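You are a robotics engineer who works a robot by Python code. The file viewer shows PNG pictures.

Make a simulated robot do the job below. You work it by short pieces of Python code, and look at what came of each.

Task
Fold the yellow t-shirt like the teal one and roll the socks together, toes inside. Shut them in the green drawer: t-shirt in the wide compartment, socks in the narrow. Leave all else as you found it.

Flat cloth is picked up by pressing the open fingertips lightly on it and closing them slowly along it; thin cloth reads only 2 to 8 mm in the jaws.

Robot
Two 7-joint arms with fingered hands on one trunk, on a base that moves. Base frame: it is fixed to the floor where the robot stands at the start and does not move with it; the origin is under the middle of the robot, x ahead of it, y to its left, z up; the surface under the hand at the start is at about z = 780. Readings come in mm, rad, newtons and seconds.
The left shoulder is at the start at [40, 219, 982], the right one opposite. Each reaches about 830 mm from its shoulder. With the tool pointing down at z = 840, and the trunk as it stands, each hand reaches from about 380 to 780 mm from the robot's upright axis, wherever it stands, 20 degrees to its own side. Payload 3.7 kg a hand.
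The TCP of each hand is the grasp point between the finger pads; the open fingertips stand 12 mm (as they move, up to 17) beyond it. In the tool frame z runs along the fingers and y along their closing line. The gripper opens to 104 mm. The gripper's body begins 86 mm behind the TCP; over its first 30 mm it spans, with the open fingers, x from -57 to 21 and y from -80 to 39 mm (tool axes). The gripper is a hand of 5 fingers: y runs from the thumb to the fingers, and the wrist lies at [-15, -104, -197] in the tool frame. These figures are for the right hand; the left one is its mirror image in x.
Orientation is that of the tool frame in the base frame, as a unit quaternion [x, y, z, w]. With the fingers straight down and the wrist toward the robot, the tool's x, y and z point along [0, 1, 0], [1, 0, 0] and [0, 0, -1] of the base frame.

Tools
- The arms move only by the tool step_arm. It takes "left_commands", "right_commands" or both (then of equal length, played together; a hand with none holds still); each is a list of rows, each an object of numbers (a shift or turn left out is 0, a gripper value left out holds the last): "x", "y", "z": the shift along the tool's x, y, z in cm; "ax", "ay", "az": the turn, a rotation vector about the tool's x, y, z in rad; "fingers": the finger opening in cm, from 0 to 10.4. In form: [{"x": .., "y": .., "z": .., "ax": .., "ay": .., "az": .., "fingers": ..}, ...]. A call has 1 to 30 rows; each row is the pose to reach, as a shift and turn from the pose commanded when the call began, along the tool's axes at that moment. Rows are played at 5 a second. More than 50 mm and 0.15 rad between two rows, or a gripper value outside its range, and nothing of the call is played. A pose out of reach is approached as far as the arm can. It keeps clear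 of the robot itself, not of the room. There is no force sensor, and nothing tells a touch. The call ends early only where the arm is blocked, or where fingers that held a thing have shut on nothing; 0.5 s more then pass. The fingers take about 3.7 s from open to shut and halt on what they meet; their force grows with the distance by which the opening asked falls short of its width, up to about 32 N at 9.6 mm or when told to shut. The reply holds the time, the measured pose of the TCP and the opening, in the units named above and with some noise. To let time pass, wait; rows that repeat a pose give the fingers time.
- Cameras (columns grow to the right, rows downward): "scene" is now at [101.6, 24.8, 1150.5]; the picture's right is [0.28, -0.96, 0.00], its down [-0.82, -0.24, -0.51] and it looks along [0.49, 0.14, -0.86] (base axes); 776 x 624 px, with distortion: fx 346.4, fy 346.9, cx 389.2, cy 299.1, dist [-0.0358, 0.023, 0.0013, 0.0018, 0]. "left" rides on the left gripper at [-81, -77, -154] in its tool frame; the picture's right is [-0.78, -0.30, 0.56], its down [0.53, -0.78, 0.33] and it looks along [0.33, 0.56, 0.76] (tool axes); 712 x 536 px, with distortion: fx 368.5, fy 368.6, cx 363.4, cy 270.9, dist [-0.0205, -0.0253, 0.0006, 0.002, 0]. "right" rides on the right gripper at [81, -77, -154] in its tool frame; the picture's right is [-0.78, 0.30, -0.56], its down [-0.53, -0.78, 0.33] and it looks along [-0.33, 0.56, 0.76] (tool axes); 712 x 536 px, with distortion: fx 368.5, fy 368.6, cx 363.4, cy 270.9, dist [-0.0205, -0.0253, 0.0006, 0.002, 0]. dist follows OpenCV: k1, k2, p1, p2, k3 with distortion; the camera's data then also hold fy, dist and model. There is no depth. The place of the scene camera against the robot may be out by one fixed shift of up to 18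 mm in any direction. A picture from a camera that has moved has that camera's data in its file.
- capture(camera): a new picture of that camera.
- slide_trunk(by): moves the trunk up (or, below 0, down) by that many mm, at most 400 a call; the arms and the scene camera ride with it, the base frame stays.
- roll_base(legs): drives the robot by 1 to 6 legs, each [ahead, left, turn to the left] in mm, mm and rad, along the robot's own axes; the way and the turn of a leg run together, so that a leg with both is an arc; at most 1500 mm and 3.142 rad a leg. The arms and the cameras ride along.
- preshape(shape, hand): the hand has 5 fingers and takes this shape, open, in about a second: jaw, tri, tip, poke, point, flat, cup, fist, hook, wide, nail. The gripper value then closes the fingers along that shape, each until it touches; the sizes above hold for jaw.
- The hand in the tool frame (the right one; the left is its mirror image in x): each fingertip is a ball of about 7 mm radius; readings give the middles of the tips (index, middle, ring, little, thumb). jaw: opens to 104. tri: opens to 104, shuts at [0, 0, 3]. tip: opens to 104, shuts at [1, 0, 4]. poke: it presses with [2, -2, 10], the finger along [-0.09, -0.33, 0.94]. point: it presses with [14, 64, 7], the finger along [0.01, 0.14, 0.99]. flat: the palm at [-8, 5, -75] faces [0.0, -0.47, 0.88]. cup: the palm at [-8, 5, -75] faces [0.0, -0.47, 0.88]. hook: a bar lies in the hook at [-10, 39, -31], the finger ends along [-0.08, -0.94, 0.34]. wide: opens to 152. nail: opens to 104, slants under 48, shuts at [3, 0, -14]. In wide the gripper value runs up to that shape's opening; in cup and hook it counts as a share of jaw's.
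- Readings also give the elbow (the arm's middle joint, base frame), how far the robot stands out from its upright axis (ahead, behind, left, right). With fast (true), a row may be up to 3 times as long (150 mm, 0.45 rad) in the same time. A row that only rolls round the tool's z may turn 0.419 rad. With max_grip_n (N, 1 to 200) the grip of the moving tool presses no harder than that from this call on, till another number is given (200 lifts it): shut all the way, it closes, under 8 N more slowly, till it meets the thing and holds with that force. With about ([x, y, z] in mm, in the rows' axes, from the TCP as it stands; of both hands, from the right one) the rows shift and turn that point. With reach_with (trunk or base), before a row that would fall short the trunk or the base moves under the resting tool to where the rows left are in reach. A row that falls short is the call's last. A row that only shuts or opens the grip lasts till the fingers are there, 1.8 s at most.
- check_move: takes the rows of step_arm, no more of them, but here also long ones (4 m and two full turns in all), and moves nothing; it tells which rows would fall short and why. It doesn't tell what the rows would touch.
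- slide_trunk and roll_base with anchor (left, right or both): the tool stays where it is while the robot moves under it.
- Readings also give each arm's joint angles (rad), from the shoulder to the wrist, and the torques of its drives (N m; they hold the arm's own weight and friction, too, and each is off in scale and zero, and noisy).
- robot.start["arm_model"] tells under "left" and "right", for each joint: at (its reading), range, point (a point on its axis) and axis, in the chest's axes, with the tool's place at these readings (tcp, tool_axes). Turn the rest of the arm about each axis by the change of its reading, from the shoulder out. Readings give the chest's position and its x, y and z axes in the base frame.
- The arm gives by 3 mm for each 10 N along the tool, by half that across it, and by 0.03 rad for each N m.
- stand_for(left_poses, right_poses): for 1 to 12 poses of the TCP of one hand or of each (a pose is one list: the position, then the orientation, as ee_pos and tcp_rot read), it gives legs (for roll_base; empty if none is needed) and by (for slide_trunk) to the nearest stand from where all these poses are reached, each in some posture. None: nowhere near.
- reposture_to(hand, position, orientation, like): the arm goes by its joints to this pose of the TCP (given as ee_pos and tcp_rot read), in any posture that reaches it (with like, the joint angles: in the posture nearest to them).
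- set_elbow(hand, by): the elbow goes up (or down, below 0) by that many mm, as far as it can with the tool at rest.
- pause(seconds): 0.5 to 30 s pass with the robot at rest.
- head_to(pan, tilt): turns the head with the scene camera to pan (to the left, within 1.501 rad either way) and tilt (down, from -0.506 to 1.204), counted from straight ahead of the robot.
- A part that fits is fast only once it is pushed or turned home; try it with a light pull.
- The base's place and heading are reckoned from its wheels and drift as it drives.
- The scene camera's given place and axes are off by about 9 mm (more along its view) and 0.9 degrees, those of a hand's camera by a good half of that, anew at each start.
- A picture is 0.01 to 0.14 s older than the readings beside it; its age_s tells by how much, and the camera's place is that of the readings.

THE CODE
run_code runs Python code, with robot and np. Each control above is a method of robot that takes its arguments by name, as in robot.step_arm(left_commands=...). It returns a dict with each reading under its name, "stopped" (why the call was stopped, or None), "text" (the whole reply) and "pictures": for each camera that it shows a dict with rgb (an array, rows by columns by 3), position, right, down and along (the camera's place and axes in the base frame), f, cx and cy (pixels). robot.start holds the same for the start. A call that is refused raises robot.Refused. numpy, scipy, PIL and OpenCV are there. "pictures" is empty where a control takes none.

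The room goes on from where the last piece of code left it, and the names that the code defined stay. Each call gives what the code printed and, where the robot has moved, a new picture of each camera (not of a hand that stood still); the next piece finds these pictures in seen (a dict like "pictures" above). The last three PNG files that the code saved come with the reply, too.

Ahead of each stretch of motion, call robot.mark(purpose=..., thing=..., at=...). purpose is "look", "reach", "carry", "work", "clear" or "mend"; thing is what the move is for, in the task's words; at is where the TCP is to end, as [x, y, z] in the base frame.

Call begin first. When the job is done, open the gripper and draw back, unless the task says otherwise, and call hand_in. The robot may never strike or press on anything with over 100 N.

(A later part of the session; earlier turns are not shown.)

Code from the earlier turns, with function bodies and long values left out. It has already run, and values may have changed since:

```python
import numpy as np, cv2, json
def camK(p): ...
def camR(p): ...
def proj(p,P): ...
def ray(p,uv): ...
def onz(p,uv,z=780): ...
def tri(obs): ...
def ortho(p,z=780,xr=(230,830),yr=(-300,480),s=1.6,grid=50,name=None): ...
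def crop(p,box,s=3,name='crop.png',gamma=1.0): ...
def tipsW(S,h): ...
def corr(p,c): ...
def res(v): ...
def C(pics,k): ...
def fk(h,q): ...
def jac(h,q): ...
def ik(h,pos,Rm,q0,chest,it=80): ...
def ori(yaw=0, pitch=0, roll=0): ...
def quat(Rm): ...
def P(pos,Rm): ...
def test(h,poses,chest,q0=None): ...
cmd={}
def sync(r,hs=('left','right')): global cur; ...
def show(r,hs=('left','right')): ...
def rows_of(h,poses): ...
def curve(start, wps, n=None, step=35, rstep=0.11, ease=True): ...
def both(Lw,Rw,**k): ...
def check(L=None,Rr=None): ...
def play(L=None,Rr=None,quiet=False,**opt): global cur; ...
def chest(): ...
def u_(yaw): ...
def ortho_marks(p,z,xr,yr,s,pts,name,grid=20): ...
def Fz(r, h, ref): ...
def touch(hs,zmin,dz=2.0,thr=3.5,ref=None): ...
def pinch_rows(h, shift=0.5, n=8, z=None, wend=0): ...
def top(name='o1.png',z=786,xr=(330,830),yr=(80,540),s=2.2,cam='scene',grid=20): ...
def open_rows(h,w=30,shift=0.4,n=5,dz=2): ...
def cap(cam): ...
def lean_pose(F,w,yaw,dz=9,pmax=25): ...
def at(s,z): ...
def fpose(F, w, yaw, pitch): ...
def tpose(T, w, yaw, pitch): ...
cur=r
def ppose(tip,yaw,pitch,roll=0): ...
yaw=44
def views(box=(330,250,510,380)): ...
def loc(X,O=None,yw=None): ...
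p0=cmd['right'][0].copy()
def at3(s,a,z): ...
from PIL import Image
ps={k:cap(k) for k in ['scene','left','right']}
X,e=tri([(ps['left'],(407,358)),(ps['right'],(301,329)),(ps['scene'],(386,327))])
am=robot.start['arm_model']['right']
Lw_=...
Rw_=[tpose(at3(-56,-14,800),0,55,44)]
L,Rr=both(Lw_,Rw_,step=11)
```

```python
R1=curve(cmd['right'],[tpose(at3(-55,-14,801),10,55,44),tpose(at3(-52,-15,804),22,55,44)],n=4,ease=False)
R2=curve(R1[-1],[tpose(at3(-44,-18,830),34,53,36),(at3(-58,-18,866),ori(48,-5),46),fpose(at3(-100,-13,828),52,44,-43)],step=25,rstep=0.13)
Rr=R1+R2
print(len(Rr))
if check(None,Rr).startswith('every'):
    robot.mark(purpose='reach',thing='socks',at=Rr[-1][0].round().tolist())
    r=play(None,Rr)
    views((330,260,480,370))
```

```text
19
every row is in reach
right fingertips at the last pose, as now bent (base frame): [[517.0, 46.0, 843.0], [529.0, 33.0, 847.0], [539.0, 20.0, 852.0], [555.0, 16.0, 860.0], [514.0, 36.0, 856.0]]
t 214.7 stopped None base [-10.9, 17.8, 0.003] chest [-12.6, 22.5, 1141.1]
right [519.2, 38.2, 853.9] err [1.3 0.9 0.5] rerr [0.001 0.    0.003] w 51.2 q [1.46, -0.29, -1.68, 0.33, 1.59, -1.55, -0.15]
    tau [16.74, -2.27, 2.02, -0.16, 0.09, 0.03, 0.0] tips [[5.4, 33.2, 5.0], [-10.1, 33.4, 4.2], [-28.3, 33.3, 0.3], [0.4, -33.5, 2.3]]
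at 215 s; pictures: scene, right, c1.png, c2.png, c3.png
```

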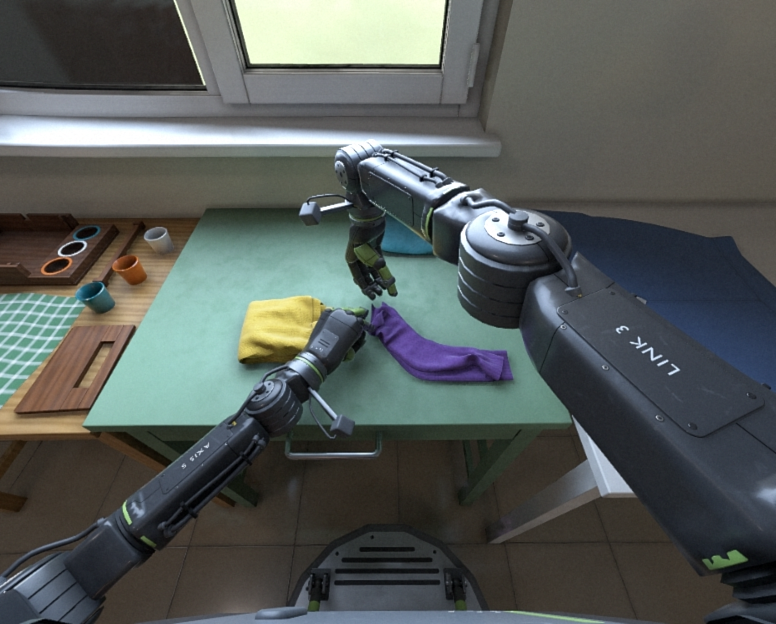

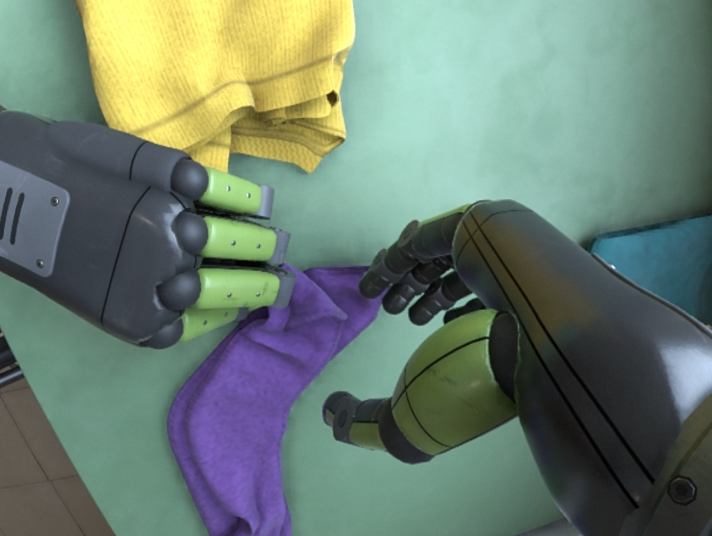

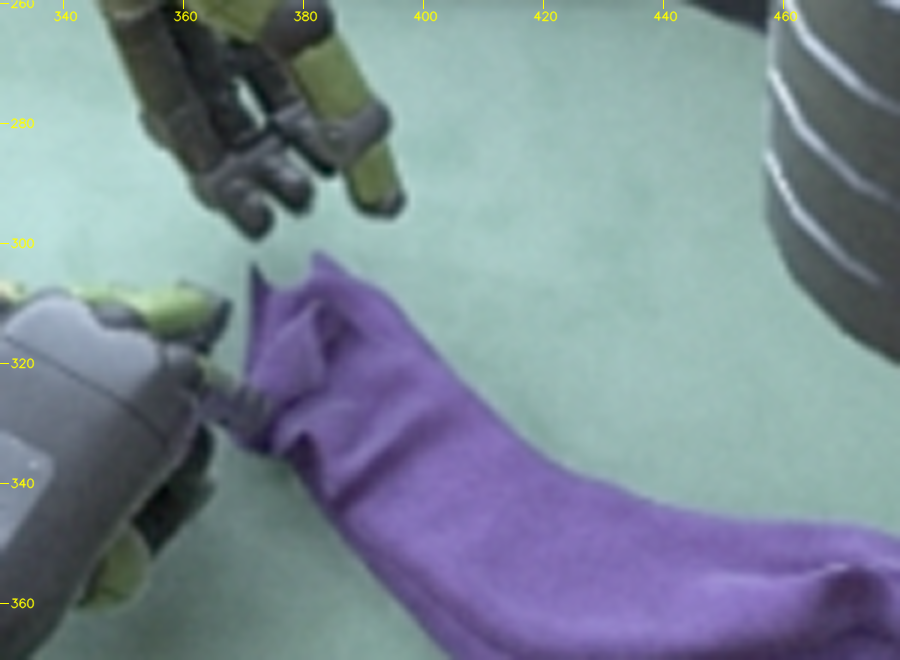

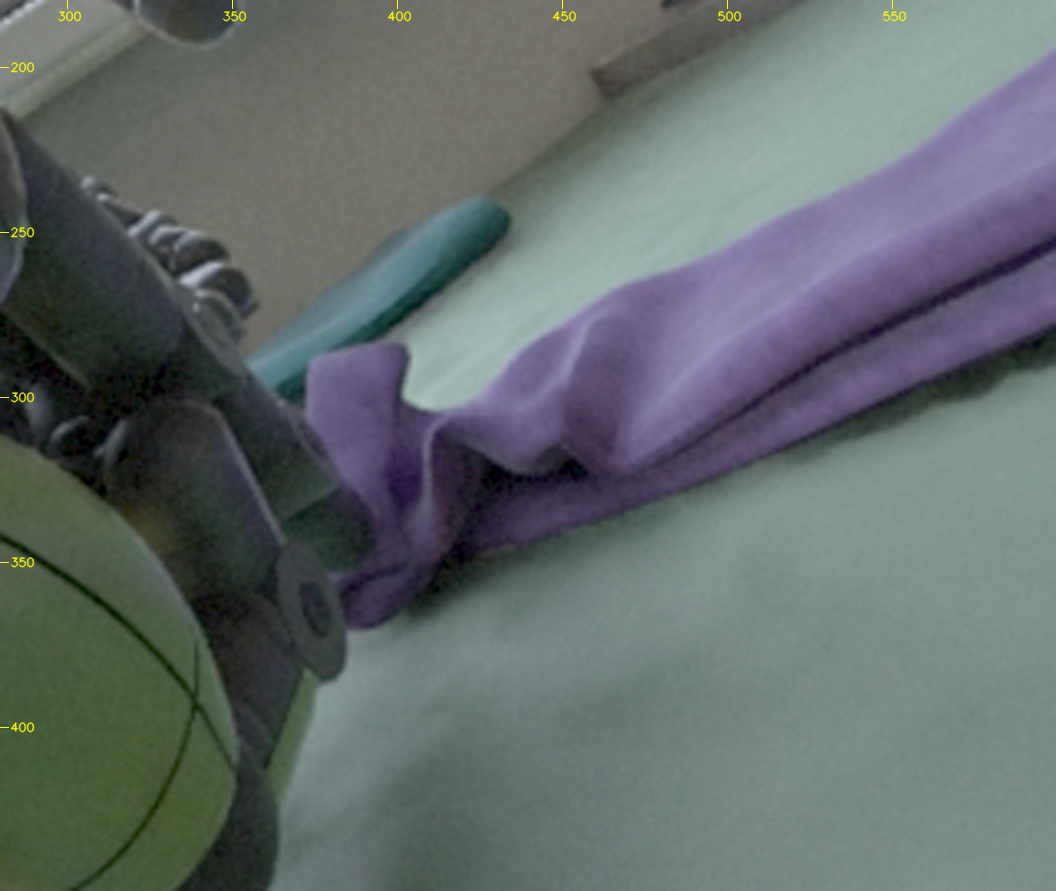

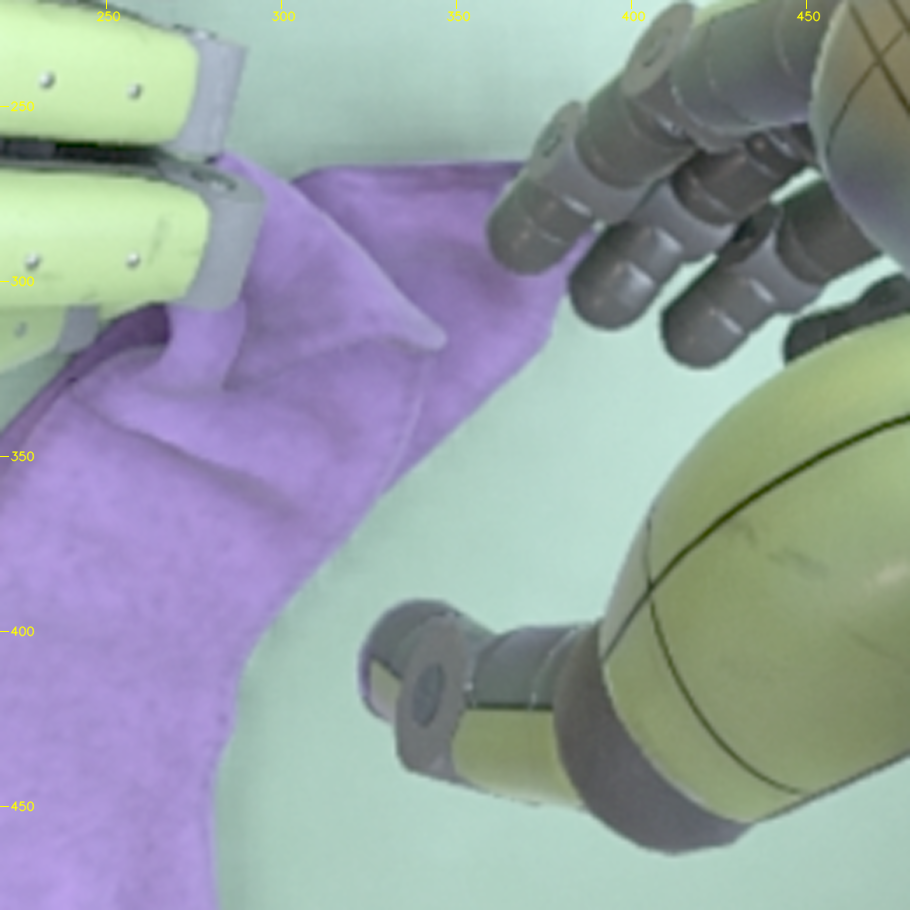

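```python
ps={k:cap(k) for k in ['scene','left','right']}
def lortho(p,z,fr,sr,s,name,O=None,yw=None,pts=(),gamma=0.7,grid=20):
    # top view in the roll's frame: up = backward (toes), right = far side
    O=p0 if O is None else np.array(O,float);yw=yaw if yw is None else yw
    dd=-u_(yw);aa=u_(yw+90)
    f=np.arange(fr[0],fr[1],1/s);a=np.arange(sr[1],sr[0],-1/s)
    F,A=np.meshgrid(f,a,indexing='ij')
    X=np.stack([O[0]+dd[0]*F+aa[0]*A,O[1]+dd[1]*F+aa[1]*A,np.full_like(F,z)],-1)
    uv=proj(p,X.reshape(-1,3)).reshape(F.shape+(2,)).astype(np.float32)
    im=cv2.remap(p['rgb'],uv[...,0],uv[...,1],cv2.INTER_CUBIC)
    im=(255*(im/255.)**gamma).astype(np.uint8).copy()
    ov=im.copy()
    for v in range(int(np.ceil(fr[0]/grid))*grid,fr[1],grid):
        y=int((v-fr[0])*s);cv2.line(ov,(0,y),(im.shape[1],y),(255,255,255),1);cv2.putText(im,str(v),(2,y-2),0,.45,(255,0,0),1,cv2.LINE_AA);cv2.putText(ov,str(v),(2,y-2),0,.45,(255,0,0),1,cv2.LINE_AA)
    for v in range(int(np.ceil(sr[0]/grid))*grid,sr[1],grid):
        x=int((sr[1]-v)*s);cv2.line(ov,(x,0),(x,im.shape[0]),(255,255,255),1);cv2.putText(im,str(v),(x+2,14),0,.45,(255,0,0),1,cv2.LINE_AA);cv2.putText(ov,str(v),(x+2,14),0,.45,(255,0,0),1,cv2.LINE_AA)
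    im=cv2.addWeighted(im,.7,ov,.3,0)
    for q in pts:
        v=np.array(q)-O;cv2.circle(im,(int((sr[1]-v@aa)*s),int((v@dd-fr[0])*s)),int(7*s),(255,0,0),1,cv2.LINE_AA)
    if name: Image.fromarray(im).save(name)
    return im
a=lortho(ps['scene'],786,(-130,40),(-60,60),4.5,None);b=lortho(ps['right'],786,(-130,40),(-60,60),4.5,None)
Image.fromarray(np.hstack([a,b])).save('o1.png')
for k,v in {'Nnear':[('scene',(371.5,303)),('right',(308,268))],'A':[('scene',(383,323.5)),('right',(286,330)),('left',(402,284))],'crest':[('scene',(383,310)),('right',(346,317)),('left',(374,289))]}.items():
    X,e=tri([(ps[c],uv) for c,uv in v]);print(k,X,e,loc(X,p0))
```

```text
Nnear [502.9  65.3 835.7] [10.3, 10.3] fwd -87 side 18 z 836
A [478.8  31.1 811. ] [4.2, 1.4, 5.4] fwd -46 side 10 z 811
crest [514.3  33.1 812. ] [2.8, 1.8, 2.4] fwd -73 side -14 z 812
at 215 s; pictures: o1.png
```

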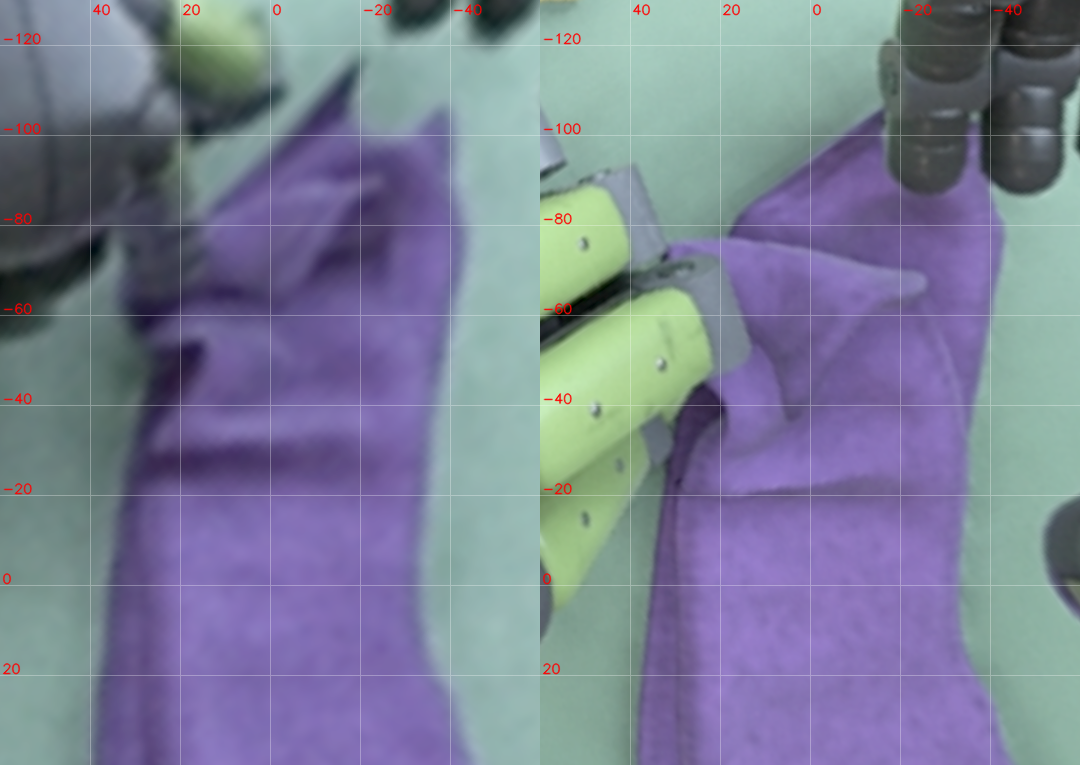

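```python
for pt in (-30,-26,-22):
    W1=[fpose(at3(-122,-12,806),58,44,pt-3),fpose(at3(-126,-11,787),58,44,pt)]
    R1=curve(cmd['right'],W1,step=14)
    R2=curve(R1[-1],[fpose(at3(-100,-10,786.5),42,44,pt-2),fpose(at3(-86,-9,786.5),28,44,-33)],n=8,ease=False)
    Rr=R1+R2
    ok=check(None,Rr).startswith('every')
    if ok: break
print(pt,len(Rr))
if ok:
    robot.mark(purpose='reach',thing='socks',at=Rr[-1][0].round().tolist())
    ref=cur
    r=play(None,Rr,max_grip_n=12)
    print(Fz(r,'right',ref),[loc(T,p0) for T in tipsW(r,'right')])
    views((330,260,480,370))
```

```text
every row is in reach
right fingertips at the last pose, as now bent (base frame): [[524.0, 58.0, 780.0], [536.0, 46.0, 780.0], [549.0, 35.0, 784.0], [566.0, 30.0, 793.0], [488.0, 15.0, 817.0]]
-30 13
t 218.0 stopped None base [-10.9, 17.8, 0.003] chest [-12.8, 22.4, 1141.1]
right [509.7, 35.1, 802.1] err [0.4 0.5 0.8] rerr [-0.001 -0.001  0.002] w 24.4 q [1.4, -0.0, -1.68, 0.87, 1.49, -1.3, 0.13]
    tau [15.44, -1.89, 4.6, 0.35, -0.01, 0.31, -0.06] tips [[5.8, 20.5, 3.3], [-10.6, 21.4, 4.0], [-28.4, 20.7, -0.1], [0.0, -20.5, 2.6]]
[-0.1 -1.5  0.7] ['fwd -87 side -3 z 788', 'fwd -87 side -20 z 787', 'fwd -89 side -37 z 791', 'fwd -96 side -50 z 799', 'fwd -53 side -9 z 811']
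at 218 s; pictures: scene, right, c1.png, c2.png, c3.png
```

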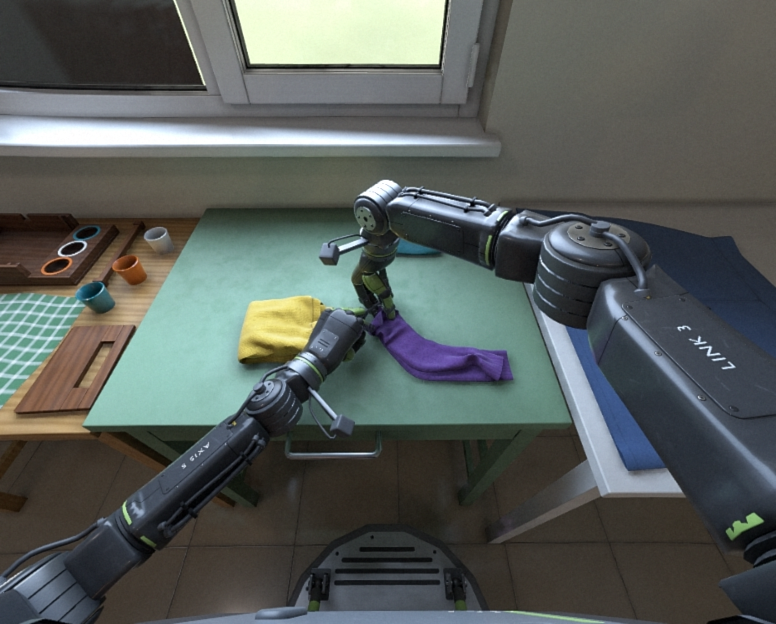

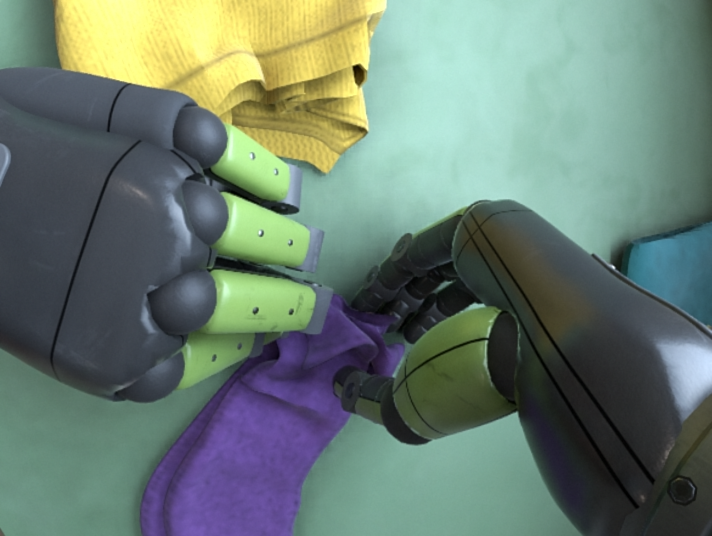

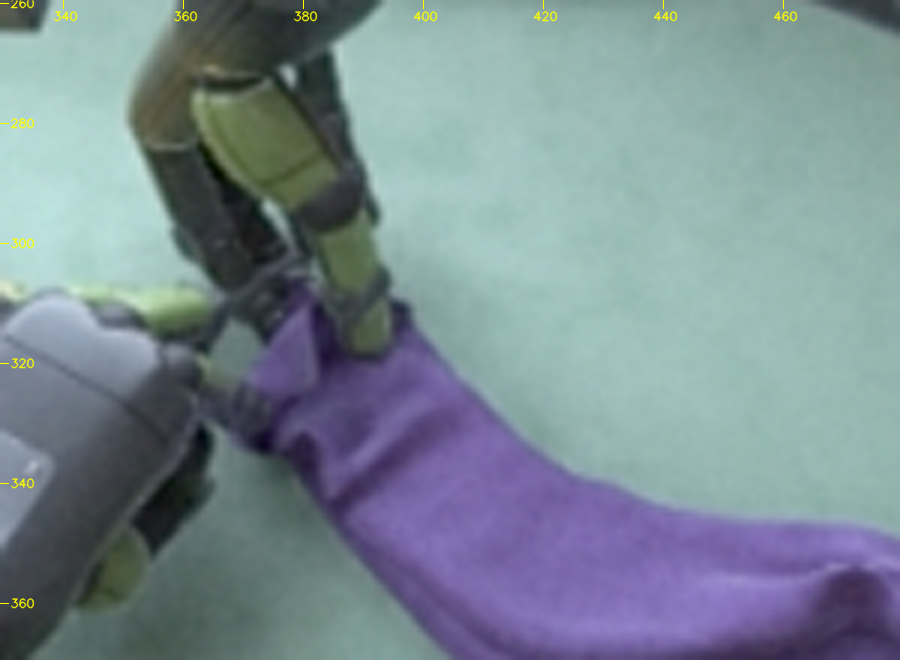

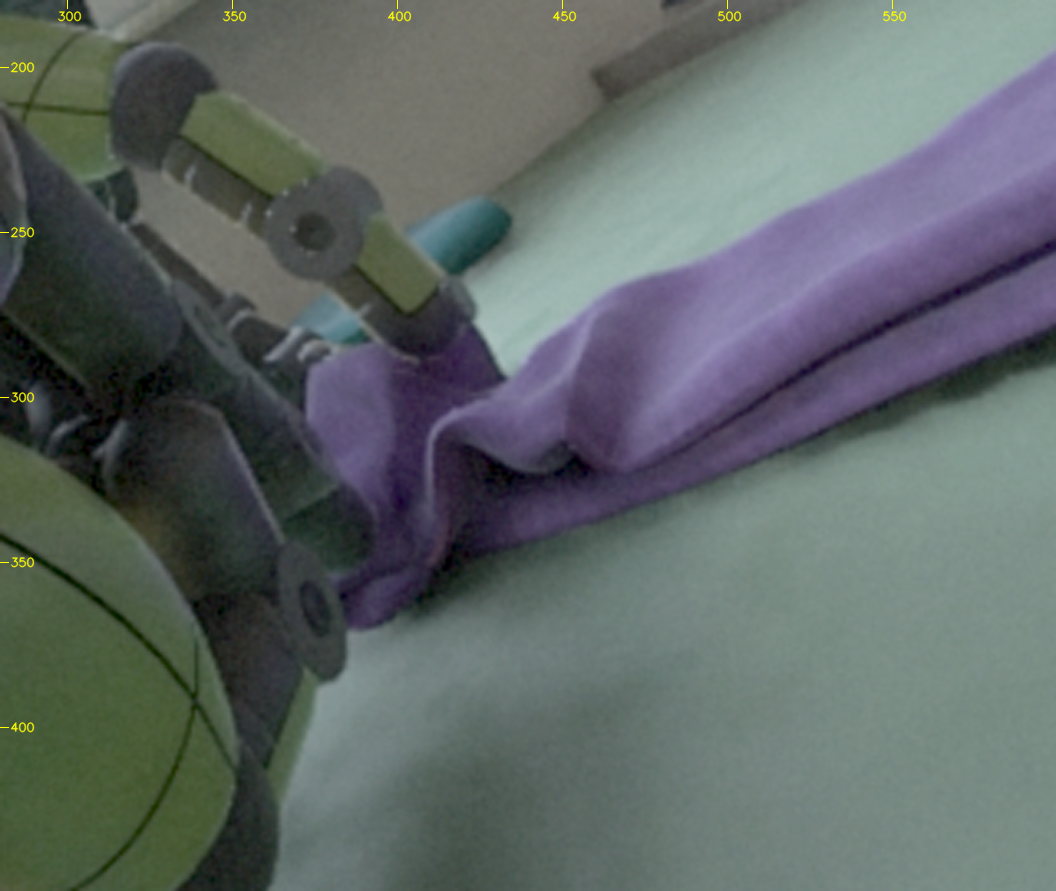

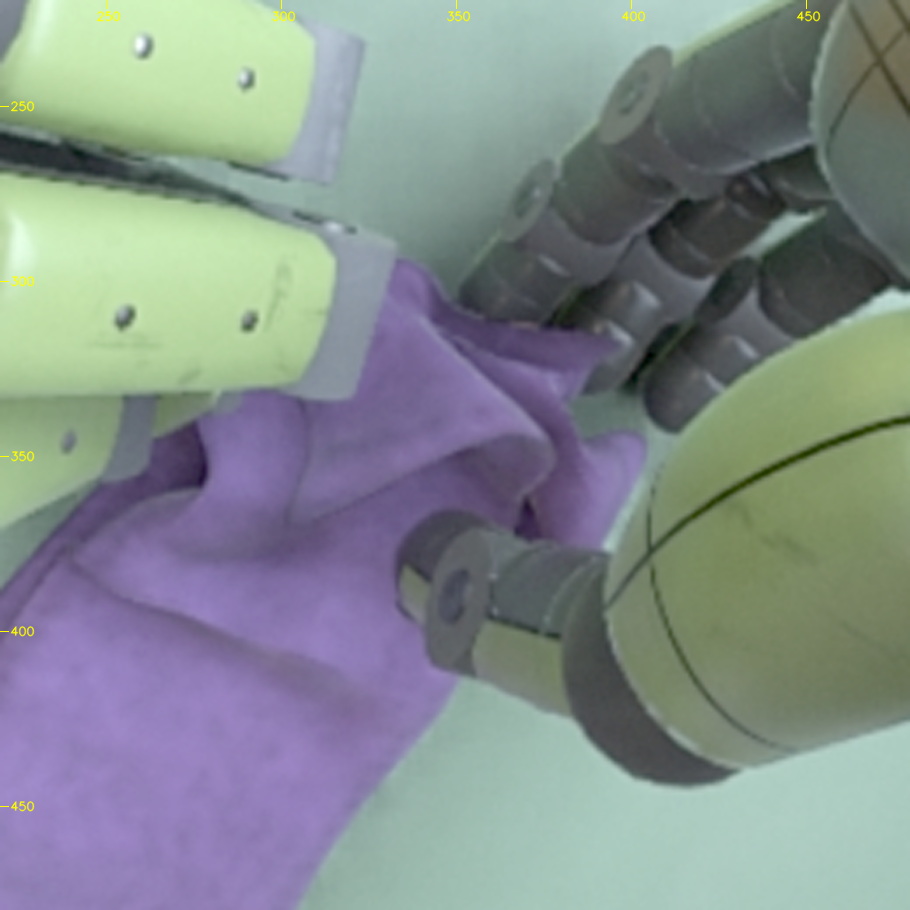

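```python
R1=curve(cmd['right'],[fpose(at3(-78,-8,787),16,44,-36),fpose(at3(-73,-7,788),6,44,-39)],n=5,ease=False)
Rr=R1+[(R1[-1][0],R1[-1][1],0.)]*3
if check(None,Rr).startswith('every'):
    robot.mark(purpose='work',thing='socks',at=Rr[-1][0].round().tolist())
    r=play(None,Rr,max_grip_n=12)
    print([loc(T,p0) for T in tipsW(r,'right')])
    views((330,260,480,370))
```

```text
every row is in reach
right fingertips at the last pose, as now bent (base frame): [[512.0, 49.0, 782.0], [524.0, 37.0, 781.0], [538.0, 27.0, 784.0], [554.0, 23.0, 792.0], [494.0, 23.0, 808.0]]
t 220.6 stopped None base [-10.9, 17.8, 0.003] chest [-12.9, 22.6, 1141.1]
right [506.4, 35.7, 798.3] err [0.5 1.6 0.9] rerr [ 0.001 -0.002  0.004] w 7.2 q [1.38, -0.12, -1.69, 0.66, 1.52, -1.4, 0.03]
    tau [14.61, -2.02, 3.03, -0.08, 0.04, -0.15, 0.0] tips [[6.3, 11.6, 4.5], [-10.7, 8.7, 4.0], [-28.9, 6.5, -0.3], [0.8, -4.5, 1.5]]
['fwd -75 side 0 z 788', 'fwd -74 side -17 z 790', 'fwd -75 side -35 z 794', 'fwd -83 side -49 z 803', 'fwd -65 side -5 z 800']
at 221 s; pictures: scene, right, c1.png, c2.png, c3.png
```

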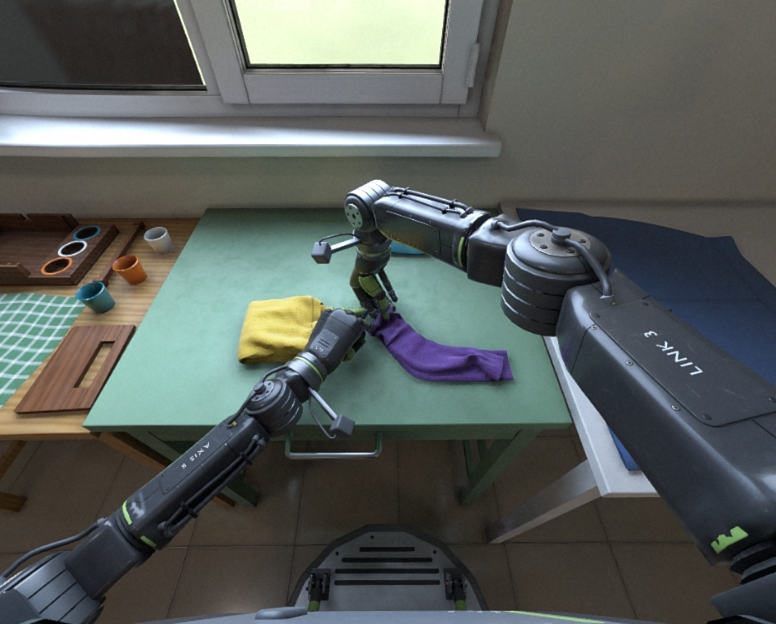

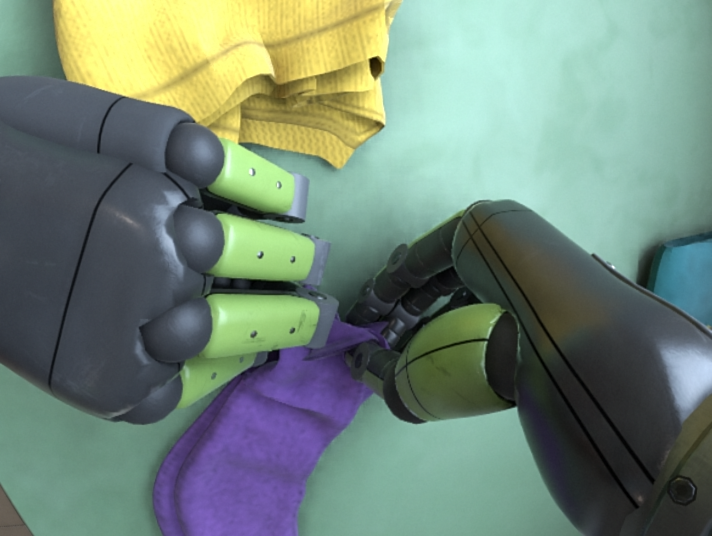

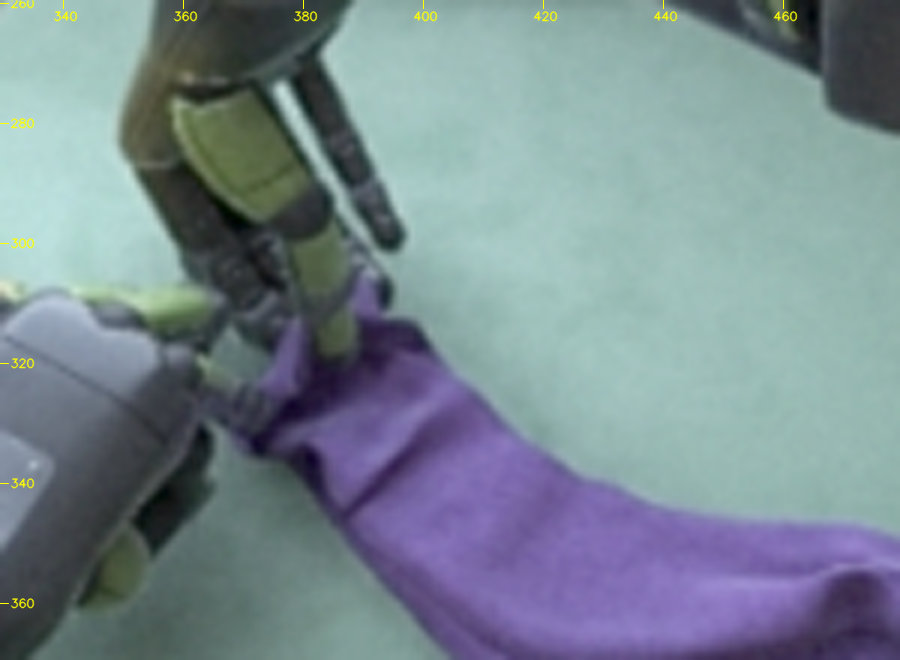

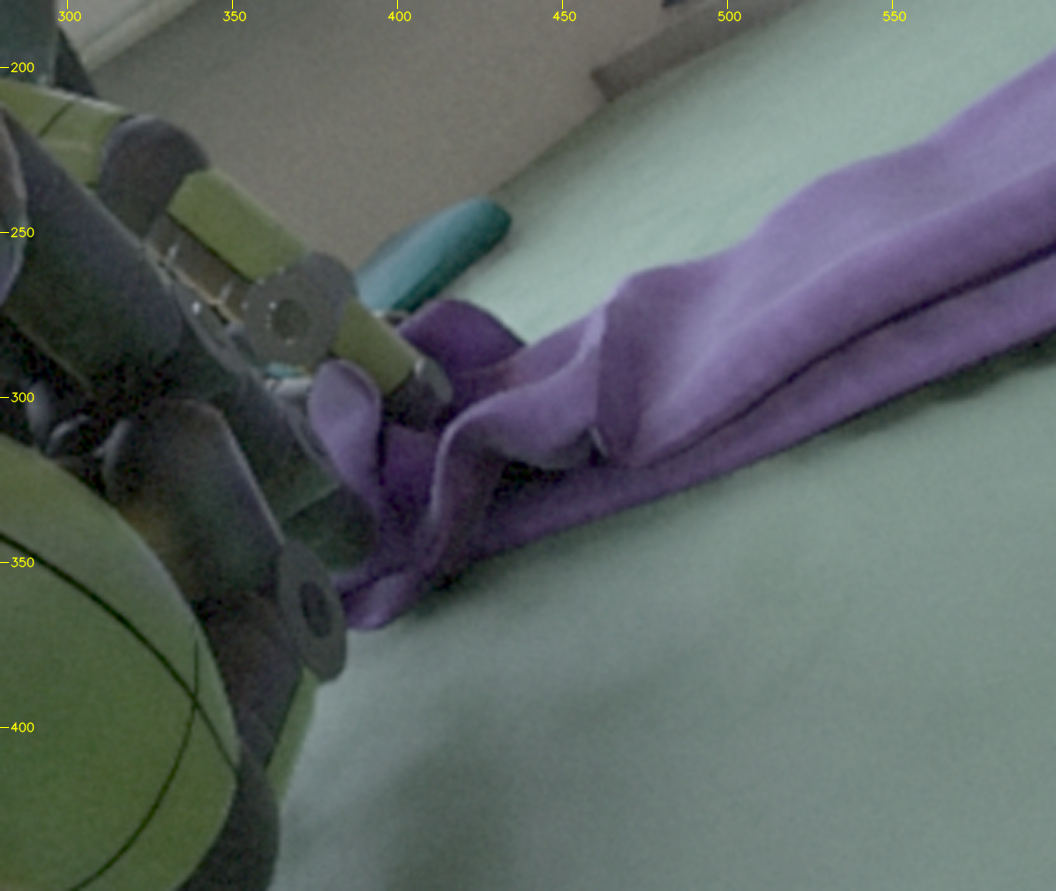

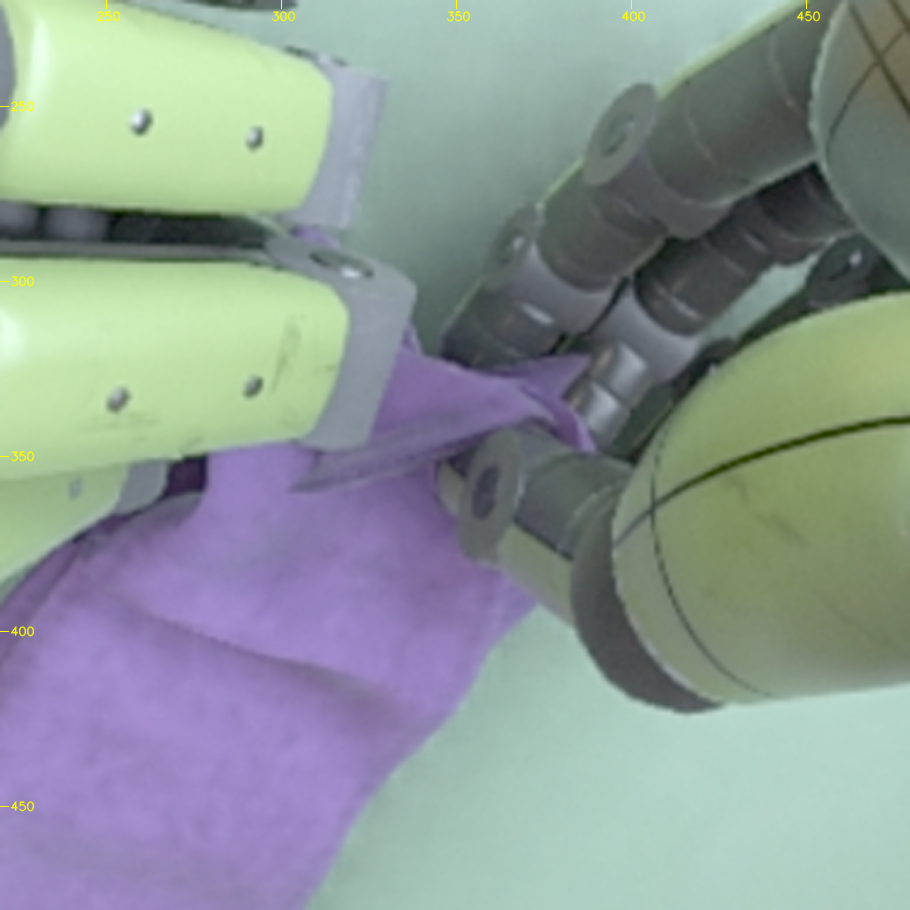

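```python
Lw_=[ppose(at3(-57,30,812),-33,50),ppose(at3(-62,50,830),-33,50),ppose(at3(-58,52,832),-33,50)]
Rw_=[(at3(-69,-6,803),ori(44,-34),0),(at3(-57,-6,823),ori(45,-5),0),(at3(-38,-6,824),ori(47,25),0),(at3(-26,-6,812),ori(48,45),0)]
Rr=curve(cmd['right'],Rw_,step=14,rstep=0.125)
Rr=[tuple(cmd['right'])]*1+Rr
L=curve(cmd['left'],Lw_,n=5);L=L+[L[-1]]*(len(Rr)-len(L))
print(len(Rr))
if check(L,Rr).startswith('every'):
    robot.mark(purpose='work',thing='socks',at=Rr[-1][0].round().tolist())
    r=play(L,Rr)
    print([loc(T,p0) for T in tipsW(r,'right')])
    views((330,270,480,380))
```

```text
16
every row is in reach
left fingertips at the last pose, as now bent (base frame): [[459.0, 71.0, 832.0], [431.0, 103.0, 861.0], [432.0, 121.0, 864.0], [434.0, 134.0, 867.0], [427.0, 88.0, 858.0]]
right fingertips at the last pose, as now bent (base frame): [[479.0, 19.0, 817.0], [490.0, 6.0, 816.0], [500.0, -8.0, 816.0], [506.0, -24.0, 826.0], [473.0, 6.0, 808.0]]
t 224.4 stopped None base [-10.9, 17.8, 0.003] chest [-13.9, 21.4, 1140.4]
left [458.5, 74.8, 833.8] err [1.3 1.6 0. ] rerr [ 0.002 -0.    -0.001] w 0.0 q [0.15, 0.63, -0.75, 1.98, -0.61, -0.28, 1.17]
    tau [7.35, 2.77, 5.74, 6.62, -0.26, 0.44, 0.17] tips [[-2.3, 0.2, 3.2], [9.1, -4.8, -47.3], [24.8, -6.7, -56.8], [-5.7, -3.5, -40.6]]
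right [475.9, 5.1, 812.1] err [ 0.7 -0.7  0.1] rerr [ 0.005 -0.002  0.002] w 5.2 q [0.47, 0.68, -1.01, 1.79, -0.1, -0.08, 0.86]
    tau [9.05, 1.32, 5.6, 4.95, -0.09, 0.96, -0.05] tips [[7.9, 11.8, 4.4], [-11.1, 10.0, 3.4], [-28.3, 4.0, 0.5], [1.8, -3.9, 1.1]]
['fwd -37 side 2 z 817', 'fwd -36 side -17 z 817', 'fwd -31 side -35 z 815', 'fwd -25 side -49 z 825', 'fwd -24 side -5 z 809']
at 224 s; pictures: scene, right, left, c1.png, c2.png, c3.png
```

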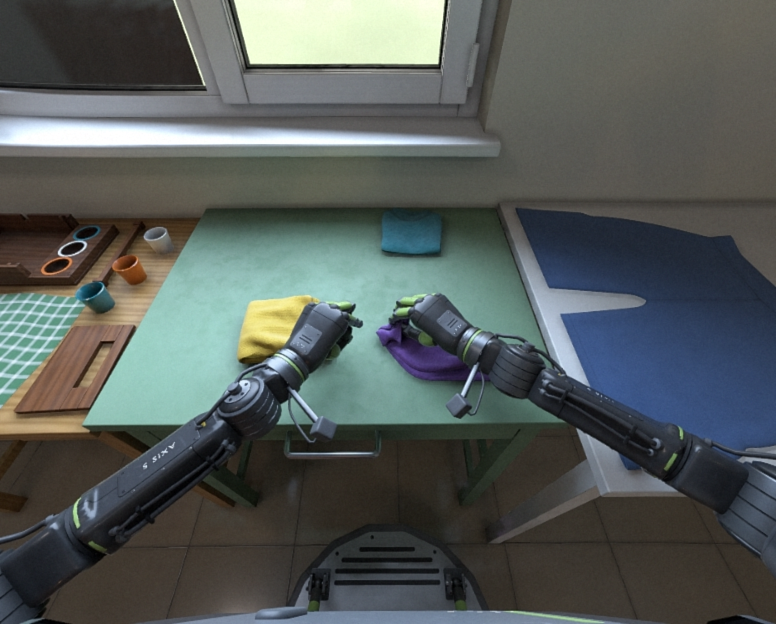

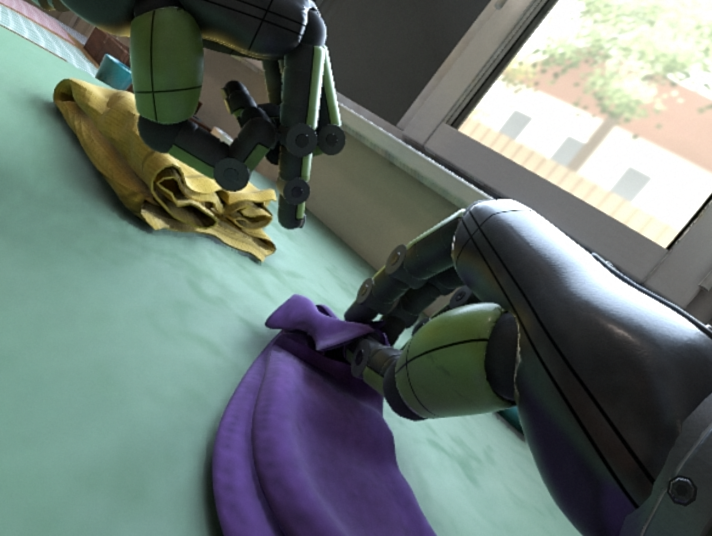

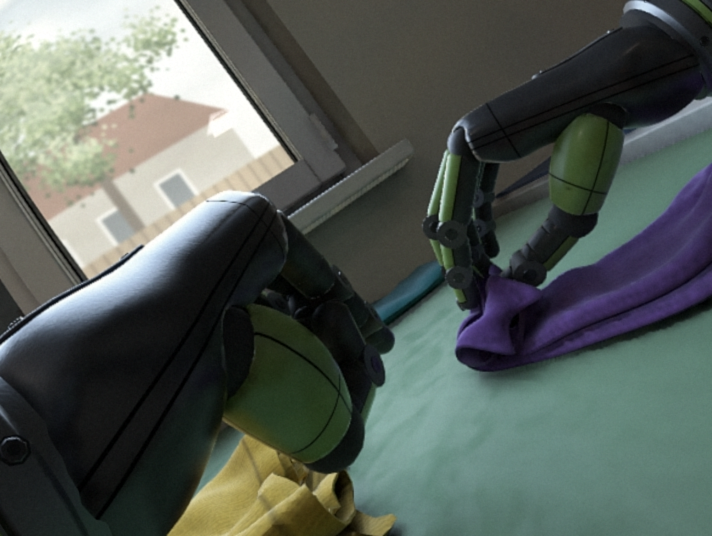

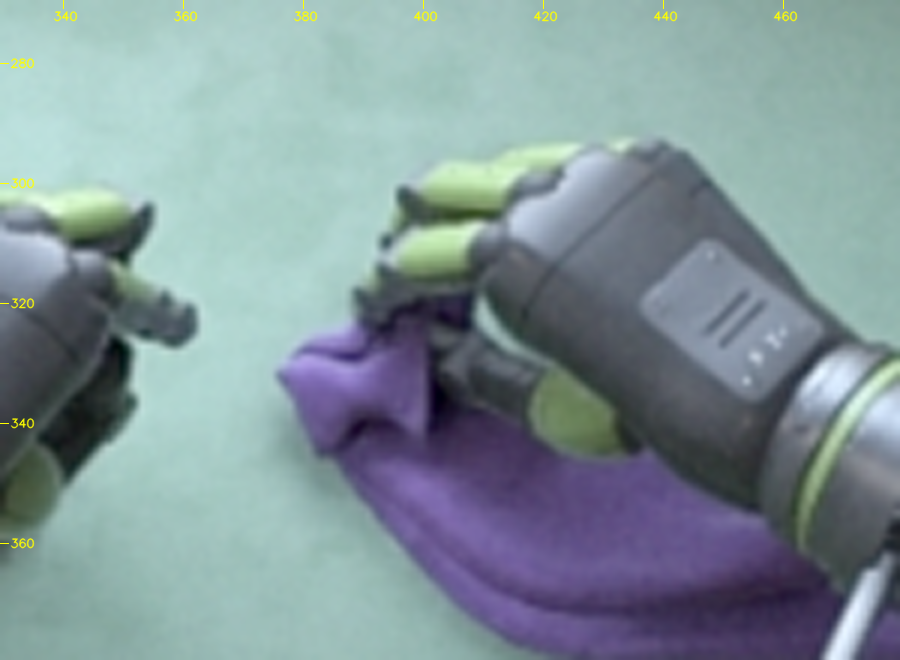

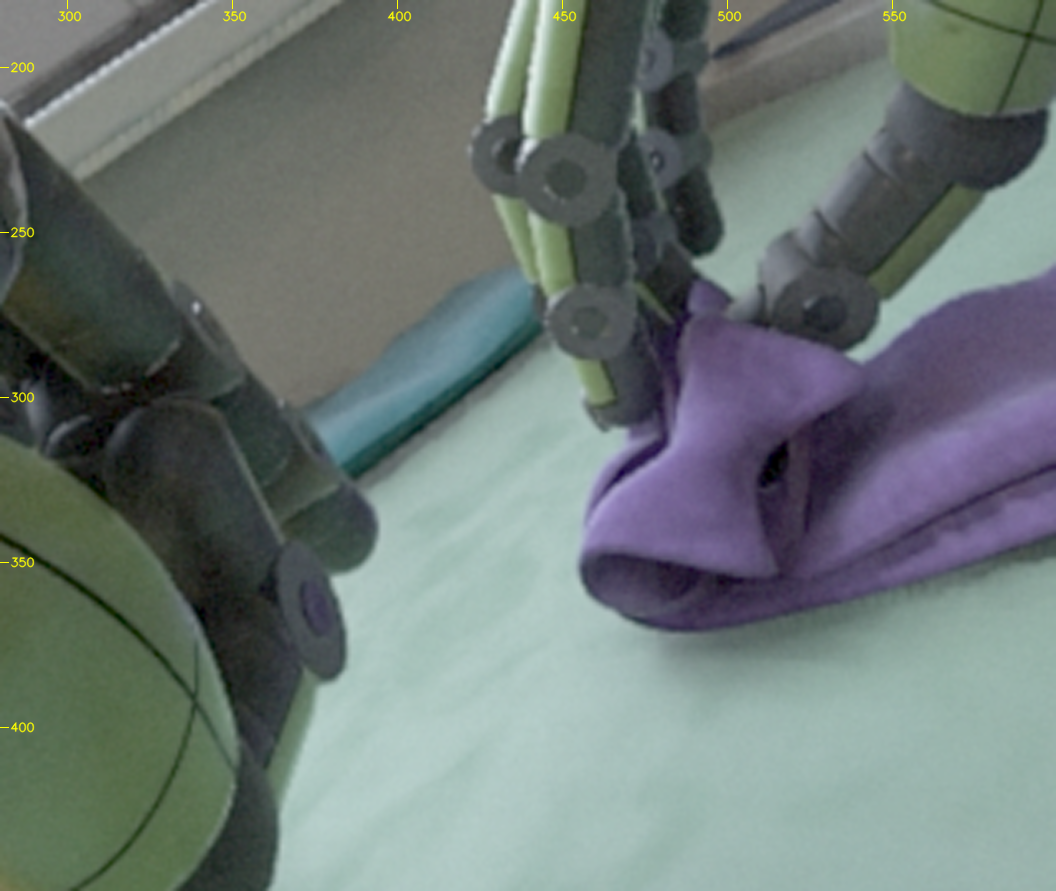

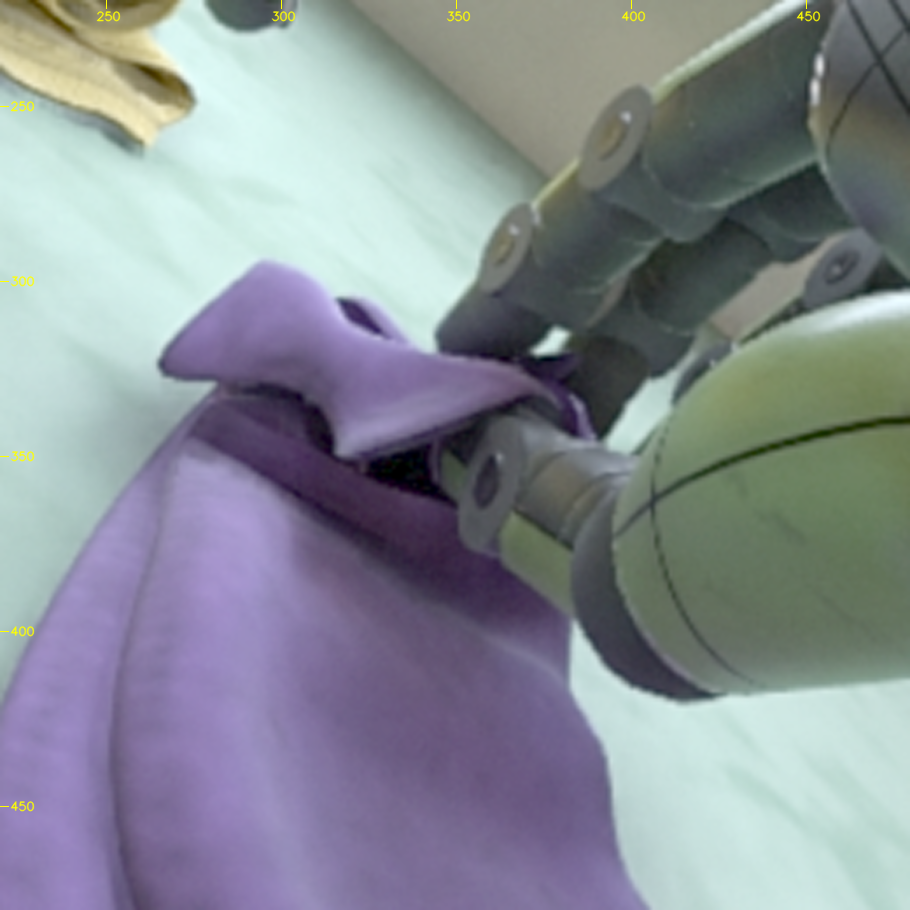

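```python
ps={k:cap(k) for k in ['scene','left','right']}
def T3(**v):
    X,e=tri([(ps[c],uv) for c,uv in v.items()]);return loc(X,p0),e
print('apex near',T3(scene=(376,332),left=(457,349),right=(295,294)))
print('B',T3(scene=(384,345.5),left=(514,353),right=(265,325)))
print('A',T3(scene=(400,342.5),left=(541,291),right=(317,350)))
print('N edge',T3(scene=(380,329),left=(461,332),right=(318,306)))
print('N edge2',T3(scene=(390,327),left=(480,314),right=(338,319)))
crop(ps['scene'],(365,305,425,355),16,'c1.png',0.7);crop(ps['left'],(440,250,560,380),8,'c2.png',0.5)
lortho(ps['scene'],805,(-80,40),(-60,60),7,'o1.png');
```

```text
apex near ('fwd -43 side 32 z 806', [3.5, 5.1, 2.0])
B ('fwd -16 side 38 z 796', [4.1, 4.8, 1.6])
A ('fwd 5 side 19 z 809', [4.2, 4.1, 1.0])
N edge ('fwd -41 side 21 z 808', [4.3, 4.8, 2.1])
N edge2 ('fwd -31 side 9 z 810', [3.7, 5.9, 2.7])
at 224 s; pictures: c1.png, c2.png, o1.png
```

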